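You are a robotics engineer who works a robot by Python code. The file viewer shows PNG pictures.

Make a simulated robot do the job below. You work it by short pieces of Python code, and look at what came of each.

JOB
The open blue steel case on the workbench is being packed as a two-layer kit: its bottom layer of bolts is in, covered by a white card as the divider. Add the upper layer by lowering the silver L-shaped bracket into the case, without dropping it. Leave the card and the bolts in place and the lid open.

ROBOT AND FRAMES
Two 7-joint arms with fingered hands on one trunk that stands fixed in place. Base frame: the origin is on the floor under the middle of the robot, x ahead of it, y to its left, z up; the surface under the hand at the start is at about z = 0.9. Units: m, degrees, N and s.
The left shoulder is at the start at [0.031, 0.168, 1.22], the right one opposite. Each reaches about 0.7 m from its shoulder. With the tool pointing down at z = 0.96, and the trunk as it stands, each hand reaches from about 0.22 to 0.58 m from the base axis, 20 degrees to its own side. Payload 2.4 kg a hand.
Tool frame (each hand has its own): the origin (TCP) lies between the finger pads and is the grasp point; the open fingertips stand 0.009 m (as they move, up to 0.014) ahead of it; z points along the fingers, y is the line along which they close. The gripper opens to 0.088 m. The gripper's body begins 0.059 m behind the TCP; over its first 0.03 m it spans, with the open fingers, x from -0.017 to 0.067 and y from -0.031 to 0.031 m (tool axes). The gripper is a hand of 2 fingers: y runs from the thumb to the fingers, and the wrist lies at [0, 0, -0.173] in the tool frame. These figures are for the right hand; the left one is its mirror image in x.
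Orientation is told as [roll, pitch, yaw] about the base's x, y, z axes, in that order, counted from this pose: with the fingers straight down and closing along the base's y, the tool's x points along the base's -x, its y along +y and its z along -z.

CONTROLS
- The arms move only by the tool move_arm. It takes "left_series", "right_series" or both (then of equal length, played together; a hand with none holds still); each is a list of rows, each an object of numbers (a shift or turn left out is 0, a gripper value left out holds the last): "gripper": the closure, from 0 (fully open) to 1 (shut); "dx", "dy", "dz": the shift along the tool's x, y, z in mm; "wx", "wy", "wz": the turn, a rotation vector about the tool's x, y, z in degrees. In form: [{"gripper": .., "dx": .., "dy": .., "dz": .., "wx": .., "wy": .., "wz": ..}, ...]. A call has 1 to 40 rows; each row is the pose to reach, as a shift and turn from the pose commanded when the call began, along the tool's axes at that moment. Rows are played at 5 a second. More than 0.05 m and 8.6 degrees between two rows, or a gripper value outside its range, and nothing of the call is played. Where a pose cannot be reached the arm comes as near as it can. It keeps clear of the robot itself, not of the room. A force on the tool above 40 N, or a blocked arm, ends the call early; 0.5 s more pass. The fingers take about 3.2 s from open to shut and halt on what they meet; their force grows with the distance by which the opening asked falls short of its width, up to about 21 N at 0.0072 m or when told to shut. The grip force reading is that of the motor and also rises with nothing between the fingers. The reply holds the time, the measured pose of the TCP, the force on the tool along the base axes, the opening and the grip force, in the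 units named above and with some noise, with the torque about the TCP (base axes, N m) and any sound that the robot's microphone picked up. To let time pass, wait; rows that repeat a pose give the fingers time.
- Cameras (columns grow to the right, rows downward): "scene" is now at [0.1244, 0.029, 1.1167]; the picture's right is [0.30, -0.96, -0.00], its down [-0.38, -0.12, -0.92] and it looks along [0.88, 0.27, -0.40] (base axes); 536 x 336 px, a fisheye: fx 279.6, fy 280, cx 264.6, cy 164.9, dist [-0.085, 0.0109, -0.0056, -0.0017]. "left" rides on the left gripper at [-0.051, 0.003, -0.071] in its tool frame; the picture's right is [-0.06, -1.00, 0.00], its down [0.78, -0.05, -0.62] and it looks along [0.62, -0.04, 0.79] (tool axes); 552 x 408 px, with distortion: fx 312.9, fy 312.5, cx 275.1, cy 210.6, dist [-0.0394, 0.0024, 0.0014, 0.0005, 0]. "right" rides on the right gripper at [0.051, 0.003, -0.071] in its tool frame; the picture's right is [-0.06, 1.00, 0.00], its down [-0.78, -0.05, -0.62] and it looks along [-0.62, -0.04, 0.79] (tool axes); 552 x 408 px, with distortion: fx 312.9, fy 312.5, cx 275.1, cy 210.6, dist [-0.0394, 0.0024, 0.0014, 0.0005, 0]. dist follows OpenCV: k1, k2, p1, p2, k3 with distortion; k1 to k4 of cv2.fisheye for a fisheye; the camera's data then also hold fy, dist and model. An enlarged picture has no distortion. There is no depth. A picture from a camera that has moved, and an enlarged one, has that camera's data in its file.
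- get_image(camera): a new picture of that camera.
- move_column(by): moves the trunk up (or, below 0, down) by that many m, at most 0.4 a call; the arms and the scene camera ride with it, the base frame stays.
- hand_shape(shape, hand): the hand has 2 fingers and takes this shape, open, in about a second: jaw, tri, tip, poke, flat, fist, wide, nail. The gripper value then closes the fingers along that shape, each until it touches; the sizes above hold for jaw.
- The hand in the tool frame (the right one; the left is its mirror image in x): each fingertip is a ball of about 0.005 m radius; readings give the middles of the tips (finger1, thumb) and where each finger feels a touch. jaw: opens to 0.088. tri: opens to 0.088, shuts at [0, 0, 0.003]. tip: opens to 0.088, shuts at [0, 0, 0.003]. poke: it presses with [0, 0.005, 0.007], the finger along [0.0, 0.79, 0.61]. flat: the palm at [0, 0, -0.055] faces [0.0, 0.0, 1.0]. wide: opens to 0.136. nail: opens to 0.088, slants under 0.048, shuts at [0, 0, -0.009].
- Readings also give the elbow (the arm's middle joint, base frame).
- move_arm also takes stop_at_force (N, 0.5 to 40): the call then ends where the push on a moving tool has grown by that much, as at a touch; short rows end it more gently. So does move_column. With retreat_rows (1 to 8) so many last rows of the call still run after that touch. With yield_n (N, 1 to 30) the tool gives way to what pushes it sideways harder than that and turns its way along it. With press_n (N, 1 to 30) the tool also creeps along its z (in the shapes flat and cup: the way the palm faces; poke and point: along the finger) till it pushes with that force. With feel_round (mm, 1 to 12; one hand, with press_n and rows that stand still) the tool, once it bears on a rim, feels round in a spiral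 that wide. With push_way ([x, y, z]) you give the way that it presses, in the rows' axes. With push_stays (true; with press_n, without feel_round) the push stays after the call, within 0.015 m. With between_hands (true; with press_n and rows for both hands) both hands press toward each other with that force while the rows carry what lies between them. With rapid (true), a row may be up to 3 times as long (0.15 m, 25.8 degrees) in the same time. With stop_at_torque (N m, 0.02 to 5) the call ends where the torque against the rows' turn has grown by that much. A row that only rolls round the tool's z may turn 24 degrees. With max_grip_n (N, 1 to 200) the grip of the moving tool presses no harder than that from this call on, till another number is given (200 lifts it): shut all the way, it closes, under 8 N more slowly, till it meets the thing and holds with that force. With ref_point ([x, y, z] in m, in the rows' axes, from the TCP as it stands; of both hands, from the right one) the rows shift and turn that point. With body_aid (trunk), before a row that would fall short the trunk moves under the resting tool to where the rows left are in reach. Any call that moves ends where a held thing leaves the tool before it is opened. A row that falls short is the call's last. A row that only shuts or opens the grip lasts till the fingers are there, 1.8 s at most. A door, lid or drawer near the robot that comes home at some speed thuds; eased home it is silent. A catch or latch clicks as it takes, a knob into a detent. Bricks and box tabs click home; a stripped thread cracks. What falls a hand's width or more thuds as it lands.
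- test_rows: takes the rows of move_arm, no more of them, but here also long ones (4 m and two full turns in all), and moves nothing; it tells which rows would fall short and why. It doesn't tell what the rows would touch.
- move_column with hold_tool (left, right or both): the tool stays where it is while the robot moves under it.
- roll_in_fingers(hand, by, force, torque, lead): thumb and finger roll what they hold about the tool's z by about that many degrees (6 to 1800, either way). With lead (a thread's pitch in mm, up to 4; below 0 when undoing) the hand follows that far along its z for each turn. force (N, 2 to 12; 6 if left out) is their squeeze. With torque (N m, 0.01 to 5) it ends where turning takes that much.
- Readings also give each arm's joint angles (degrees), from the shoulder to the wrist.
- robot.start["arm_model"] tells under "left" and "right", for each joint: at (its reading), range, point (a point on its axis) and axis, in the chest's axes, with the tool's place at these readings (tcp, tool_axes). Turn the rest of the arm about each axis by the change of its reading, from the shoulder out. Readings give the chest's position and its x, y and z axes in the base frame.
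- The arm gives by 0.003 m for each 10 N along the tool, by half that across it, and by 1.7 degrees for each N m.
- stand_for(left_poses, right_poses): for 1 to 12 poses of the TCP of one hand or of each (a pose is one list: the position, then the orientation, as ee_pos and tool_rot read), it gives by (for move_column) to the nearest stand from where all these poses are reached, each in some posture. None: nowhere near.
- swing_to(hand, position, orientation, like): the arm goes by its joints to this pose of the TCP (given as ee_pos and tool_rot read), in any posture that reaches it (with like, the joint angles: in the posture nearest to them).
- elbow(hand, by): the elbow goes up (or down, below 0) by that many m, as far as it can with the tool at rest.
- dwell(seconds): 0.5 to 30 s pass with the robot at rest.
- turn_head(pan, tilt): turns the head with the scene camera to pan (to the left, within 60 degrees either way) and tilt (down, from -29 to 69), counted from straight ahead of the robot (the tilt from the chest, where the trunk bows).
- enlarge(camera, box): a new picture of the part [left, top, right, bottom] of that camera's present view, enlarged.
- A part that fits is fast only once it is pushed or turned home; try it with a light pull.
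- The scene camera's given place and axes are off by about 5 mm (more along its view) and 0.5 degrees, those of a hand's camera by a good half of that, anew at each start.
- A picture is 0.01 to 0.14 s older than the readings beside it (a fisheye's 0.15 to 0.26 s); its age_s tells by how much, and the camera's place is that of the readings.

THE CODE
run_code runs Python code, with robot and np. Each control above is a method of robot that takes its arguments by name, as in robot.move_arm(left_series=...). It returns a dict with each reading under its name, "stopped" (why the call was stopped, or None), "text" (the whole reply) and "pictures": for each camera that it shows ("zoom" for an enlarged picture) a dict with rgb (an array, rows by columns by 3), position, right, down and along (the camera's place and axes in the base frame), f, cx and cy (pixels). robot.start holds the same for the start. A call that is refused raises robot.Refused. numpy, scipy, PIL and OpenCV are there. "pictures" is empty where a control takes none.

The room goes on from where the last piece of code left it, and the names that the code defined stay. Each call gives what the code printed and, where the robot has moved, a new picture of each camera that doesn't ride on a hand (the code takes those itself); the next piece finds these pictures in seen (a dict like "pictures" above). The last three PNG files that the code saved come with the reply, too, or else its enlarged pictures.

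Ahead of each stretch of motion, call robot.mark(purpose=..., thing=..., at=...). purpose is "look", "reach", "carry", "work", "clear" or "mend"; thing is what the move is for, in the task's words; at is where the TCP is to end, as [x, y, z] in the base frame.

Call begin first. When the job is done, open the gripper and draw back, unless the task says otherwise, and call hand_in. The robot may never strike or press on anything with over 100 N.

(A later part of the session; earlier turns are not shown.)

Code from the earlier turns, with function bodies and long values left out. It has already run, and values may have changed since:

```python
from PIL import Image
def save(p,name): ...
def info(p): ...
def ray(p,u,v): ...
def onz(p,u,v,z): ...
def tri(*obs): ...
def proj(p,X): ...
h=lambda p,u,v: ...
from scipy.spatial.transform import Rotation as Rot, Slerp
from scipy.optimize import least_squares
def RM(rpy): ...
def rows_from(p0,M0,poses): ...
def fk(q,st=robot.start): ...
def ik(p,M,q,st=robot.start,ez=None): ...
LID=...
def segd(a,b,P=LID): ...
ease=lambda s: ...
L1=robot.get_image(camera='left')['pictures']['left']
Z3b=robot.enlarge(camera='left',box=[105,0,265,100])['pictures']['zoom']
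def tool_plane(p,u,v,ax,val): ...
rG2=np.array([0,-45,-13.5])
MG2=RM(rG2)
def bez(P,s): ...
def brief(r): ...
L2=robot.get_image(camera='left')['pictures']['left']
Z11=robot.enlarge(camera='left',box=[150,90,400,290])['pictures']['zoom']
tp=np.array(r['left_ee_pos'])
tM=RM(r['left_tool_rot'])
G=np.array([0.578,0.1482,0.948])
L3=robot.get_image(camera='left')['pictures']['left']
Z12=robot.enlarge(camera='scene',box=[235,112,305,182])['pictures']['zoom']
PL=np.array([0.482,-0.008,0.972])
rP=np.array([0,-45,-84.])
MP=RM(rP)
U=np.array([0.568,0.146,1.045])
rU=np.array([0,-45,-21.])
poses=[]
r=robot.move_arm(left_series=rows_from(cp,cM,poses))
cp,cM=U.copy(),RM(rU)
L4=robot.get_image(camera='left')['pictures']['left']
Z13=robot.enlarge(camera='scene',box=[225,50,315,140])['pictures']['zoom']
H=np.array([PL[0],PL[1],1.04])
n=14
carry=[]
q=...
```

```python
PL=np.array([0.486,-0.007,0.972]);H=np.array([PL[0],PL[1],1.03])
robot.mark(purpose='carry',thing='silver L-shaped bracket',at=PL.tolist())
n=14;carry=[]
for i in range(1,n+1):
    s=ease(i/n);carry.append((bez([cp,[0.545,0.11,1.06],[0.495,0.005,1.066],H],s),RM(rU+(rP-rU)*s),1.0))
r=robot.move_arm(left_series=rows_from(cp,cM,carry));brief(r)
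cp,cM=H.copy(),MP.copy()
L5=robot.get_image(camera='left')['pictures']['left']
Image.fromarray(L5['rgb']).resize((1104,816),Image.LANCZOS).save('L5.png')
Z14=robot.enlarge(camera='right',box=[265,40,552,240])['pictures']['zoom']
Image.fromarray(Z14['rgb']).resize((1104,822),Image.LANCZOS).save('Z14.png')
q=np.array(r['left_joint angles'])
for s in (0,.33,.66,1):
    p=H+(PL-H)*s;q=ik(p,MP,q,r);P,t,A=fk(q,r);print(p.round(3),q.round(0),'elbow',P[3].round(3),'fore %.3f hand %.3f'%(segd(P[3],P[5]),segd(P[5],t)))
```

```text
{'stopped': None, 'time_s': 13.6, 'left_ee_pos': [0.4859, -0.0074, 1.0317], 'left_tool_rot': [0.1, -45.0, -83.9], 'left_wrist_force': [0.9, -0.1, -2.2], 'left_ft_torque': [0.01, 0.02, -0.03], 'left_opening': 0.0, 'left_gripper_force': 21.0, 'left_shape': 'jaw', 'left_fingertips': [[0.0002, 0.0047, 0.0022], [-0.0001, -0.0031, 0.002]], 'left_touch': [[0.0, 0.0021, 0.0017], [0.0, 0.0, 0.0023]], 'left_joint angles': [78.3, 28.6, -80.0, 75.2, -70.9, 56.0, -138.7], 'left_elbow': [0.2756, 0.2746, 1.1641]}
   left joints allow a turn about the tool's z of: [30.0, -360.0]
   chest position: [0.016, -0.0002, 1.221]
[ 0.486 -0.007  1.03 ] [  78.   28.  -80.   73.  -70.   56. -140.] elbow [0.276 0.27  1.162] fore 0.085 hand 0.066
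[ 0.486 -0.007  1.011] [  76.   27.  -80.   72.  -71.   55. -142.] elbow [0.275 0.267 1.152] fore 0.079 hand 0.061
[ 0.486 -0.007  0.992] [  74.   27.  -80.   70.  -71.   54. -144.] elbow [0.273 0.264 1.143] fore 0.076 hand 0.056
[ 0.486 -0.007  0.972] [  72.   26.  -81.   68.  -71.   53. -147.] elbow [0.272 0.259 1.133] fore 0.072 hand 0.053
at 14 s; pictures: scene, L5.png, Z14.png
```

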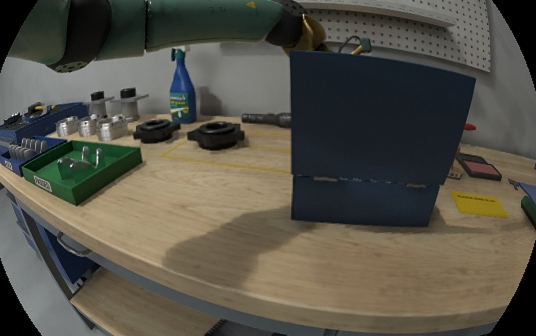

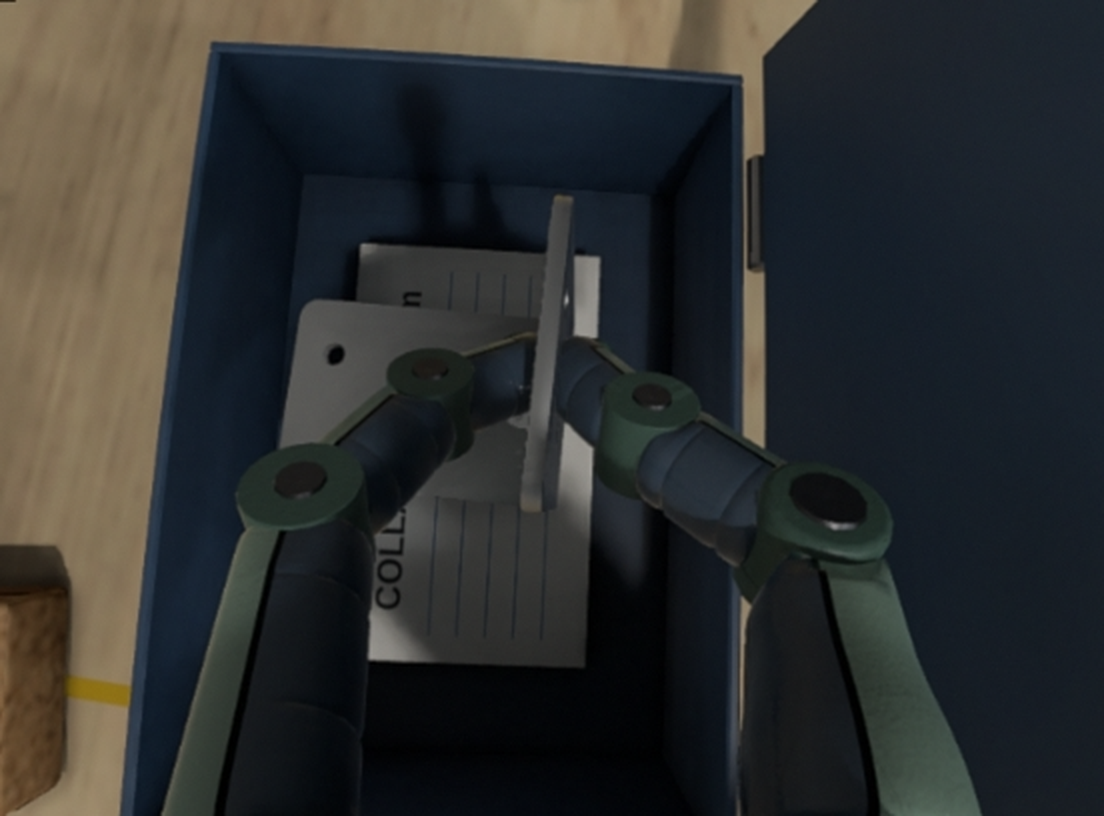

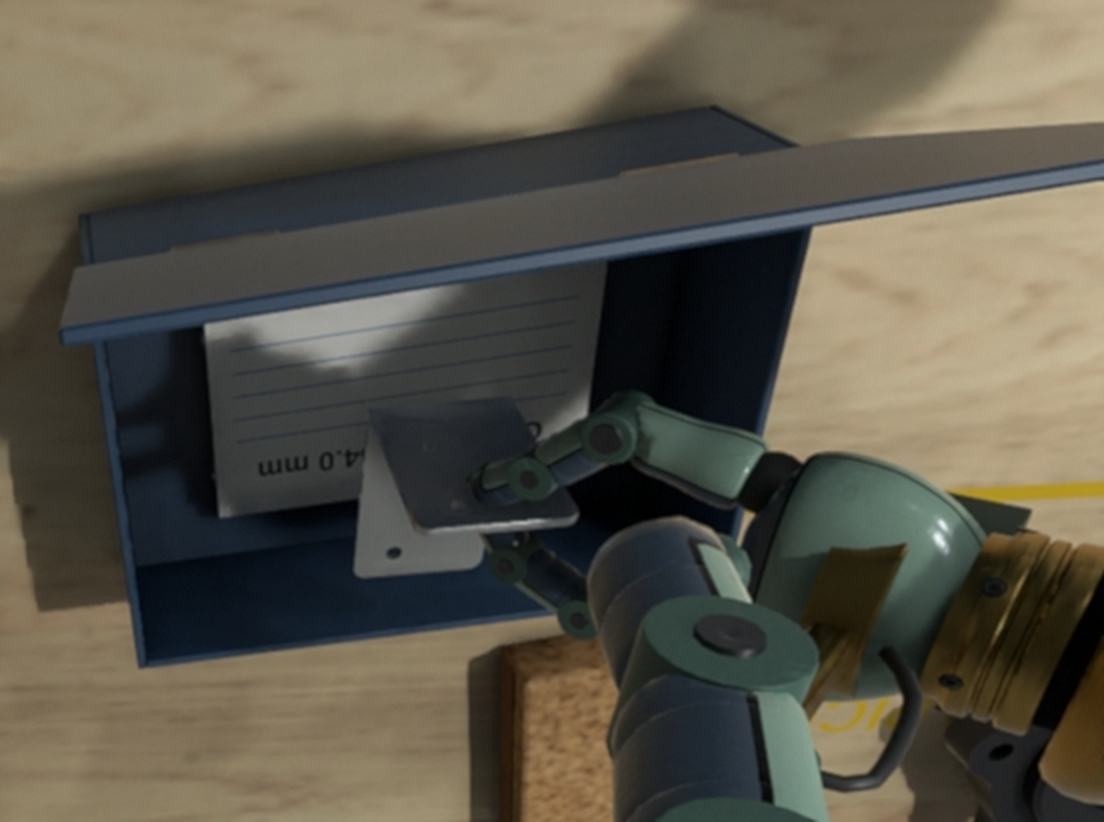

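```python
Z15=robot.enlarge(camera='left',box=[120,85,330,275])['pictures']['zoom']
Z16=robot.enlarge(camera='right',box=[345,135,430,200])['pictures']['zoom']
for n_,z in (('Z15',Z15),('Z16',Z16)):
    Image.fromarray((255*(z['rgb']/255.)**0.6).astype(np.uint8)).resize((1104,822),Image.LANCZOS).save(n_+'.png')
print('card',[onz(*h(L5,u,v),0.9256).round(4) for u,v in ((360,243),(600,256),(585,667))])
print('rim',[onz(*h(L5,u,v),0.97).round(4) for u,v in ((212,43),(742,76),(738,700))])
print('hole',tri(h(L5,336,354),h(Z14,394,552)))
```

```text
card [array([ 0.5521, -0.0662,  0.9256]), array([ 0.4756, -0.0743,  0.9256]), array([0.4624, 0.0529, 0.9256])]
rim [array([ 0.5857, -0.0975,  0.97  ]), array([ 0.4481, -0.1119,  0.97  ]), array([0.432 , 0.0446, 0.97  ])]
hole (array([ 0.5318, -0.0182,  0.9883]), [0.0001, 0.0001])
at 14 s; pictures: Z15.png, Z16.png
```

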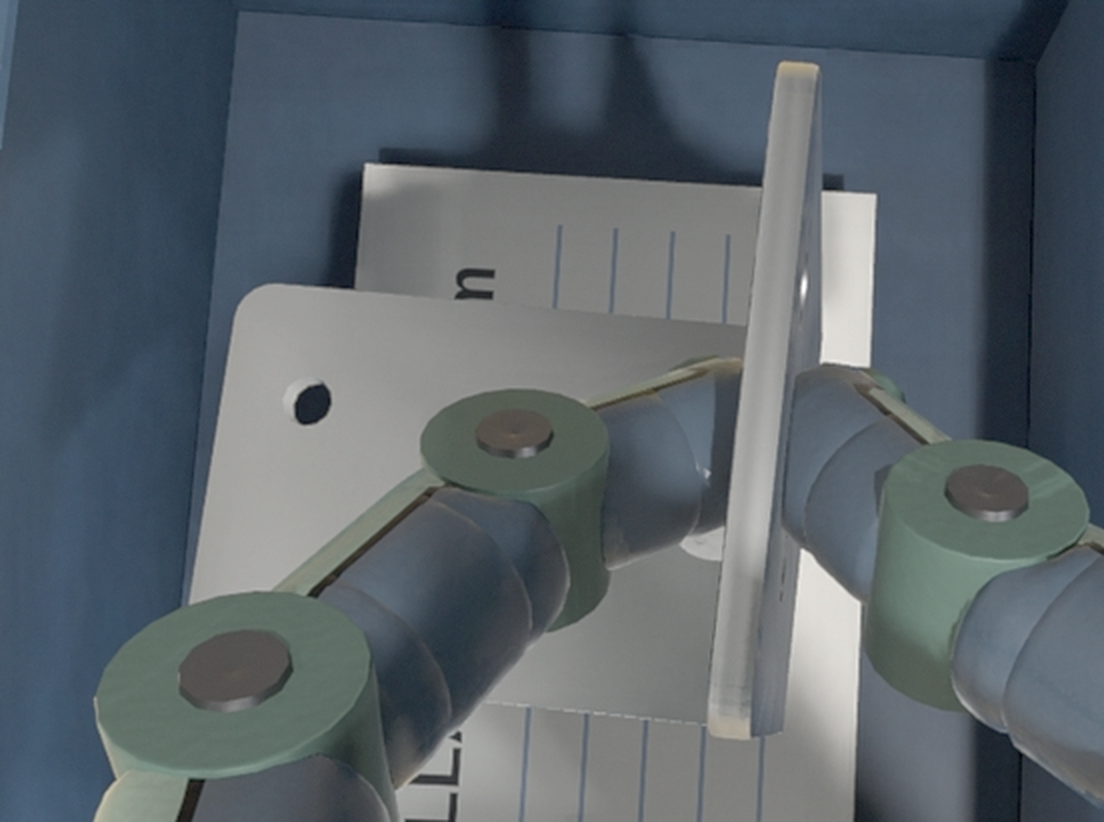

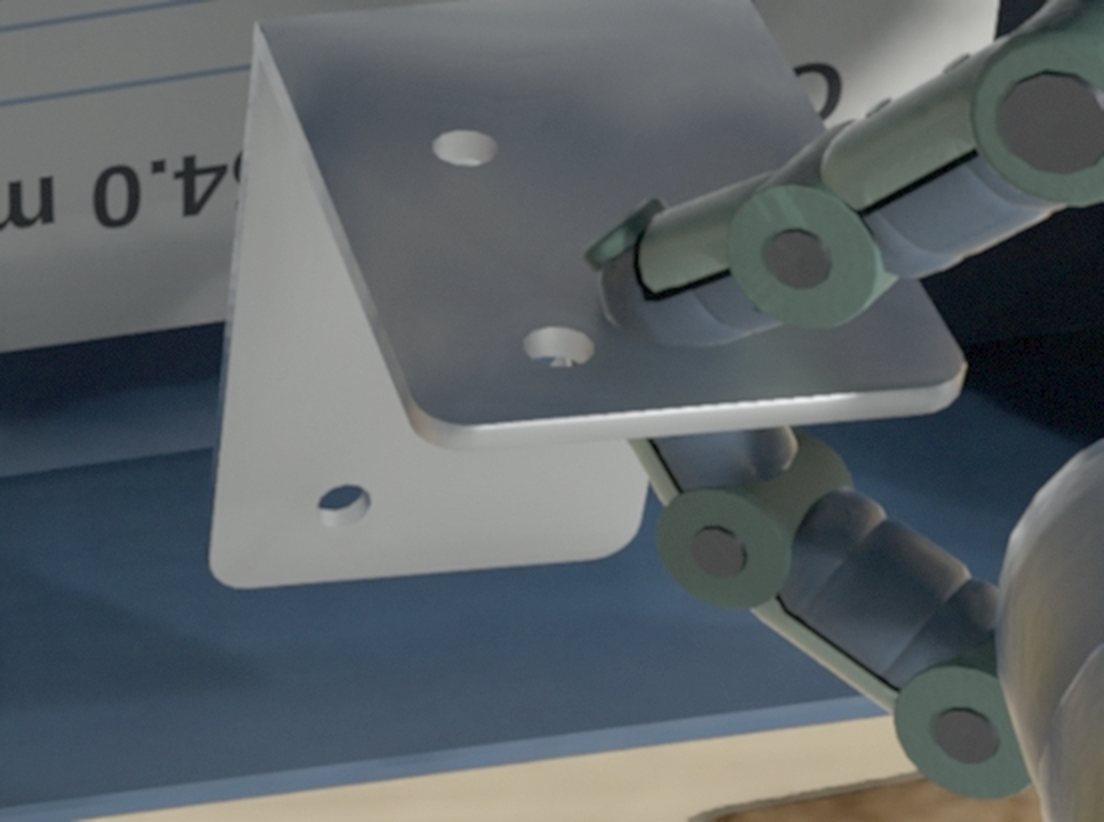

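```python
# model axes: x along the foot, y across (left), z up
obs=[((0.050,-0.008,0.003),h(Z15,307,402)),((0.050,-0.008,0.003),h(Z16,344,505)),
((0,-0.008,0.050),h(Z16,559,346)),((0,-0.008,0.022),h(Z16,464,147)),((0,-0.008,0.050),h(Z15,803,282)),
((0,-0.02,0),h(Z16,256,22)),((0,0.02,0),h(Z15,783,730)),((0,0.02,0),h(Z14,510,398)),((0,-0.02,0),h(Z14,369,410)),
((0.0015,-0.0195,0.0575),h(Z15,799,62)),((0.0015,0.02,0.057),h(Z15,730,738))]
def res(x):
    Rm=Rot.from_euler('xyz',x[3:],degrees=True).as_matrix()
    return np.concatenate([proj(p,x[:3]+Rm@np.array(m))-[u,v] for m,(p,u,v) in obs])
f=least_squares(res,[0.483,-0.01,0.987,0,4,6]);print(f.x.round(4),f.fun.round(1))
```

```text
[ 0.4823 -0.0126  0.9895  0.2791  4.5245  3.0977] [-3.5 -0.8  1.5  2.4  0.8 -3.7 -0.3 -4.4 -0.1  2.  -3.9 -4.  -0.6  2.7
  1.3 -2.9 -1.6 -1.4 -2.8 -7.6 -1.9  3.7]
at 14 s; pictures: none, as the robot has not moved
```

```python
ay=np.array([-np.sin(np.radians(6)),np.cos(np.radians(6)),0])
corr=(Rot.from_rotvec([0,0,2.5],degrees=True)*Rot.from_rotvec(-4*ay,degrees=True)).as_rotvec()
PL=np.array([0.485,-0.005,0.971])
robot.mark(purpose='carry',thing='silver L-shaped bracket',at=PL.tolist())
zs=[1.027,1.0225,1.018,1.0132,1.0084,1.0036,0.9988,0.994,0.9895,0.9855,0.982,0.9793,0.9772,0.9756]+list(np.arange(0.9744,0.9635,-0.0012))
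poses=[]
for i,z in enumerate(zs):
    s=ease(min(1,(i+1)/9));xy=cp[:2]+(PL[:2]-cp[:2])*s
    poses.append((np.array([*xy,z]),Rot.from_rotvec(corr*s).as_matrix()@cM,None))
r=robot.move_arm(left_series=rows_from(cp,cM,poses),stop_at_force=2.5);brief(r)
cM=poses[-1][1];cp=np.array(r['left_ee_pos'])
L6=robot.get_image(camera='left')['pictures']['left']
Image.fromarray((255*(L6['rgb']/255.)**0.7).astype(np.uint8)).resize((1104,816),Image.LANCZOS).save('L6.png')
Z17=robot.enlarge(camera='right',box=[300,80,470,200])['pictures']['zoom']
Image.fromarray((255*(Z17['rgb']/255.)**0.7).astype(np.uint8)).resize((1104,822),Image.LANCZOS).save('Z17.png')
```

```text
{'stopped': "stopped in row 22 (left hand): the force on the tool changed by as much as was asked; the commanded pose now lies on the row's line, as far along as the tool got", 'time_s': 18.4, 'left_ee_pos': [0.4861, -0.0061, 0.9716], 'left_tool_rot': [5.8, -44.8, -85.7], 'left_wrist_force': [0.7, -0.3, 1.4], 'left_ft_torque': [-0.01, -0.03, 0.01], 'left_opening': 0.0, 'left_gripper_force': 21.3, 'left_shape': 'jaw', 'left_fingertips': [[0.0002, 0.0047, 0.0022], [-0.0001, -0.0031, 0.002]], 'left_touch': [[0.0, 0.0017, 0.0021], [0.0005, 0.0004, 0.0015]], 'left_joint angles': [71.4, 29.2, -82.3, 76.0, -77.2, 46.1, -140.6], 'left_elbow': [0.2639, 0.2779, 1.1342]}
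   left joints allow a turn about the tool's z of: [30.0, -360.0]
   chest position: [0.0158, -0.0003, 1.221]
   stopped in row 22 (left hand): the force on the tool changed by as much as was asked; the commanded pose now lies on the row's line, as far along as the tool got
at 18 s; pictures: scene, L6.png, Z17.png
```

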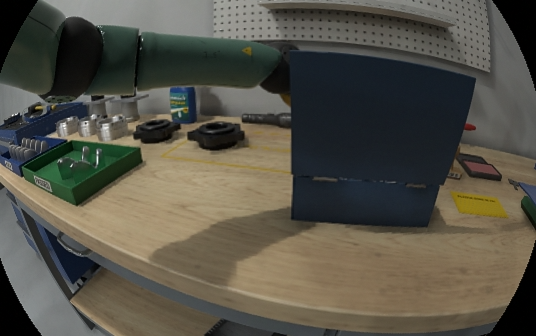

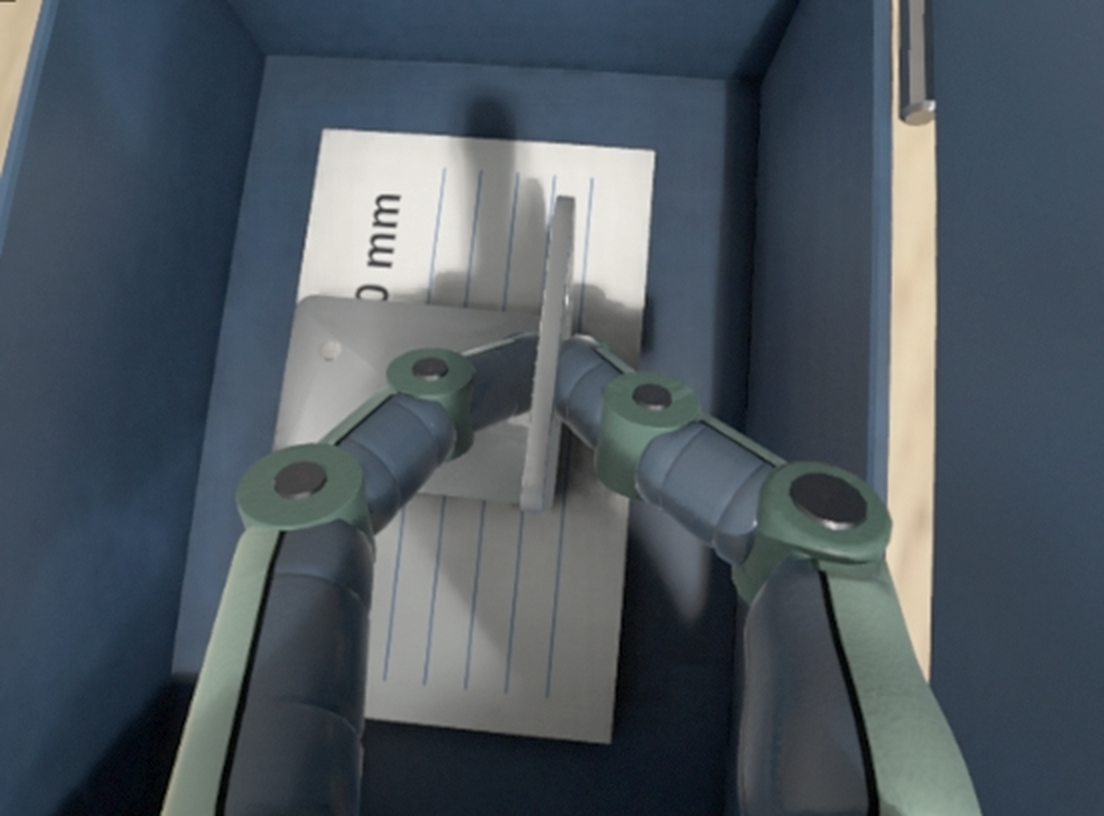

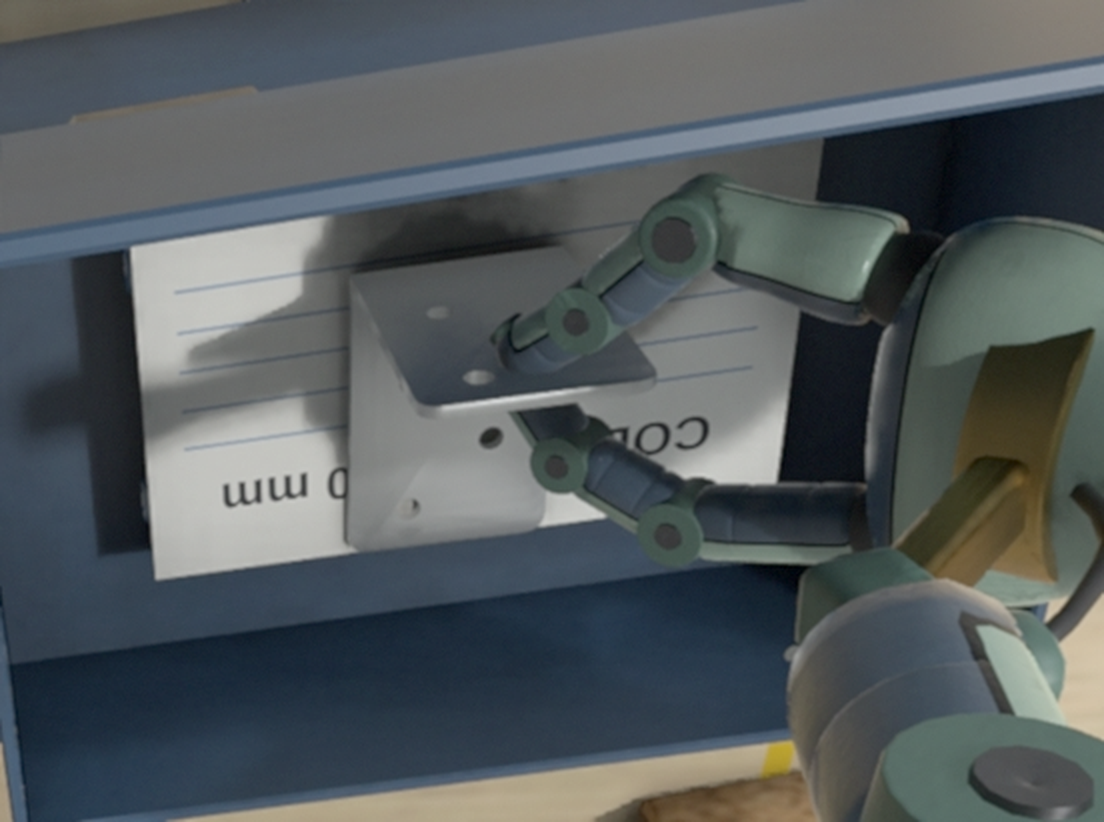

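```python
E=np.array([0.495,0.135,1.15]);rE=np.array([0,-45,-65.])
sl=Slerp([0,1],Rot.from_matrix([cM,RM(rE)]))
poses=[(cp,cM,0.78),(cp,cM,0.78)];n=14
for i in range(1,n+1):
    s=ease(i/n);p=bez([cp,cp+[0,0.02,0.07],[0.495,0.06,1.13],E],s)
    poses.append((p,sl(s).as_matrix(),0.78*(1-np.clip((i-4)/10,0,1))))
q=np.array(r['left_joint angles']);worst=[]
for p,M,g in poses:
    q=ik(p,M,q,r);P,t,A=fk(q,r);kn=p+M@[0,-(0.038+0.022*(1-g)),-0.03]
    worst.append((segd(P[3],P[5]),segd(P[5],t),np.linalg.norm(LID-kn,axis=1).min()))
worst=np.array(worst);print(worst.min(0))
assert worst[:,0].min()>0.06 and worst[:,2].min()>0.008
robot.mark(purpose='clear',thing='silver L-shaped bracket',at=E.tolist())
r=robot.move_arm(left_series=rows_from(cp,cM,poses));brief(r)
cp,cM=E.copy(),RM(rE)
L7=robot.get_image(camera='left')['pictures']['left']
Image.fromarray((255*(L7['rgb']/255.)**0.8).astype(np.uint8)).resize((1104,816),Image.LANCZOS).save('L7.png')
R7=robot.get_image(camera='right')['pictures']['right']
Image.fromarray(R7['rgb']).resize((1104,816),Image.LANCZOS).save('R7.png')
Z18=robot.enlarge(camera='right',box=[270,70,390,215])['pictures']['zoom']
Image.fromarray(Z18['rgb']).resize((1104,822),Image.LANCZOS).save('Z18.png')
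```

```text
[0.06439194 0.05243632 0.01170351]
{'stopped': None, 'time_s': 22.7, 'left_ee_pos': [0.4936, 0.1362, 1.1497], 'left_tool_rot': [0.3, -45.1, -65.3], 'left_wrist_force': [-0.3, 0.4, 0.2], 'left_ft_torque': [0.0, 0.02, 0.01], 'left_opening': 0.087, 'left_gripper_force': 0.1, 'left_shape': 'jaw', 'left_fingertips': [[0.0002, 0.0486, 0.0035], [-0.0003, -0.0488, 0.0031]], 'left_joint angles': [88.7, 51.1, -73.2, 86.6, -70.2, 64.5, -123.1], 'left_elbow': [0.223, 0.3629, 1.2173]}
   left joints allow a turn about the tool's z of: [50.0, -330.0]
   chest position: [0.0154, 0.0014, 1.2209]
at 23 s; pictures: scene, L7.png, R7.png, Z18.png
```

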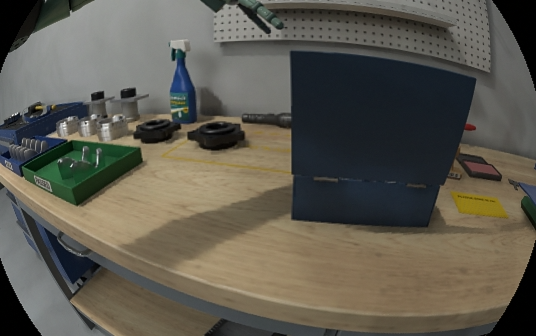

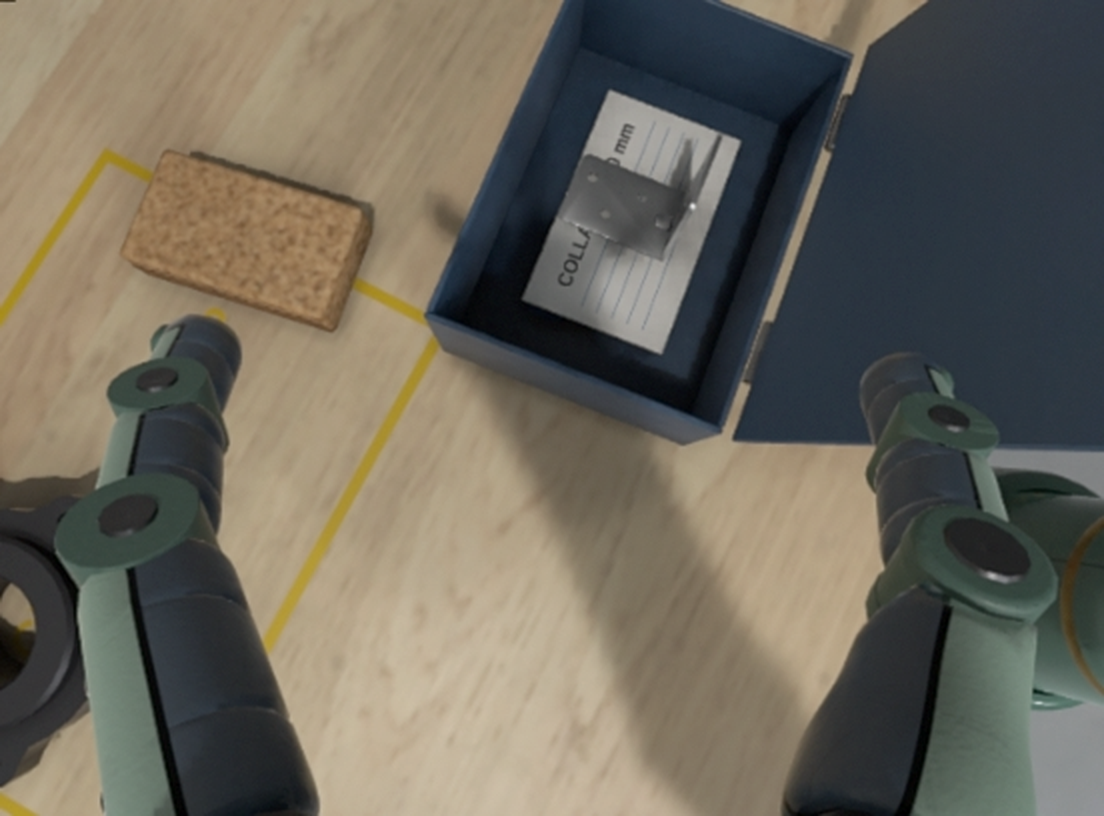

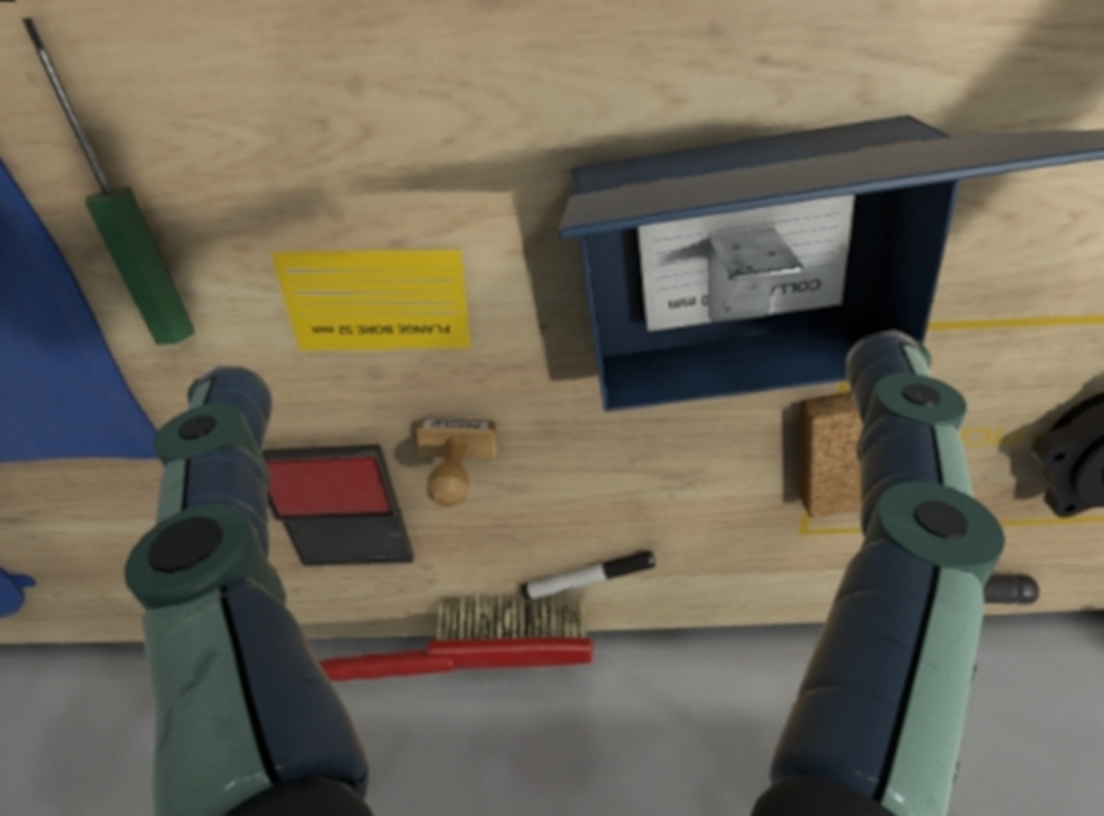

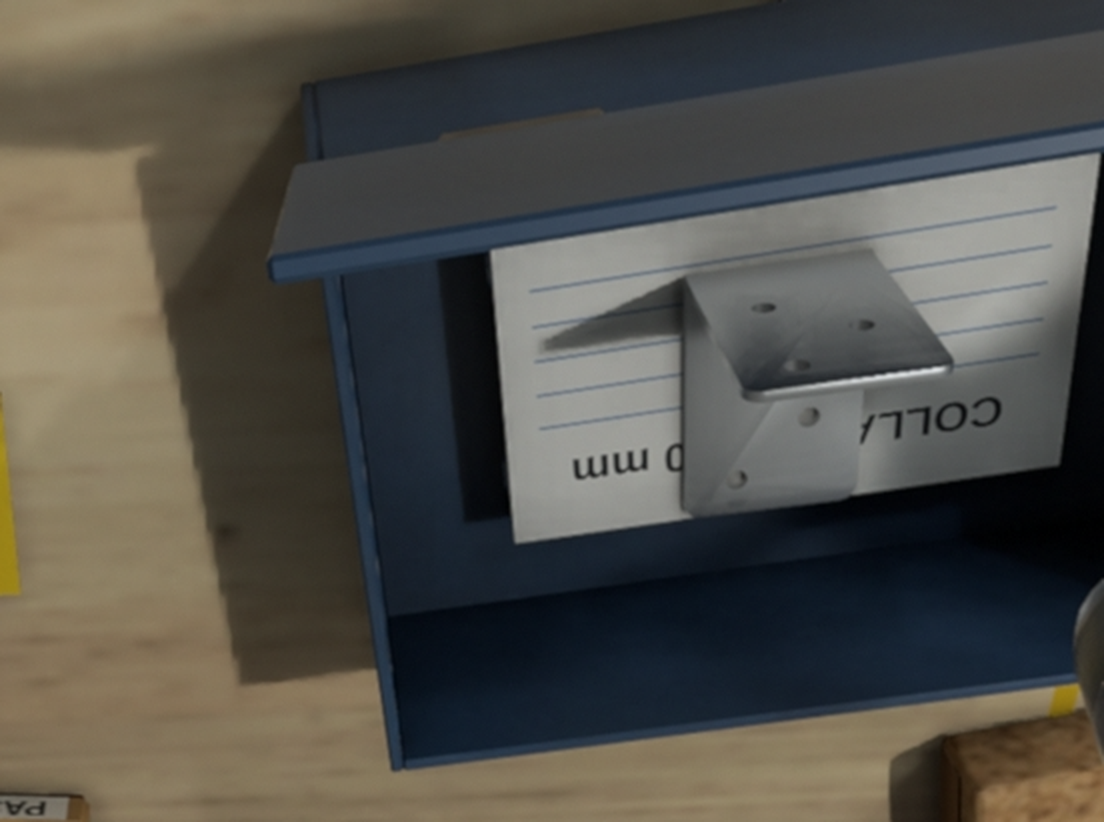

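Request:
hand_in()

```text
Handed in.
```

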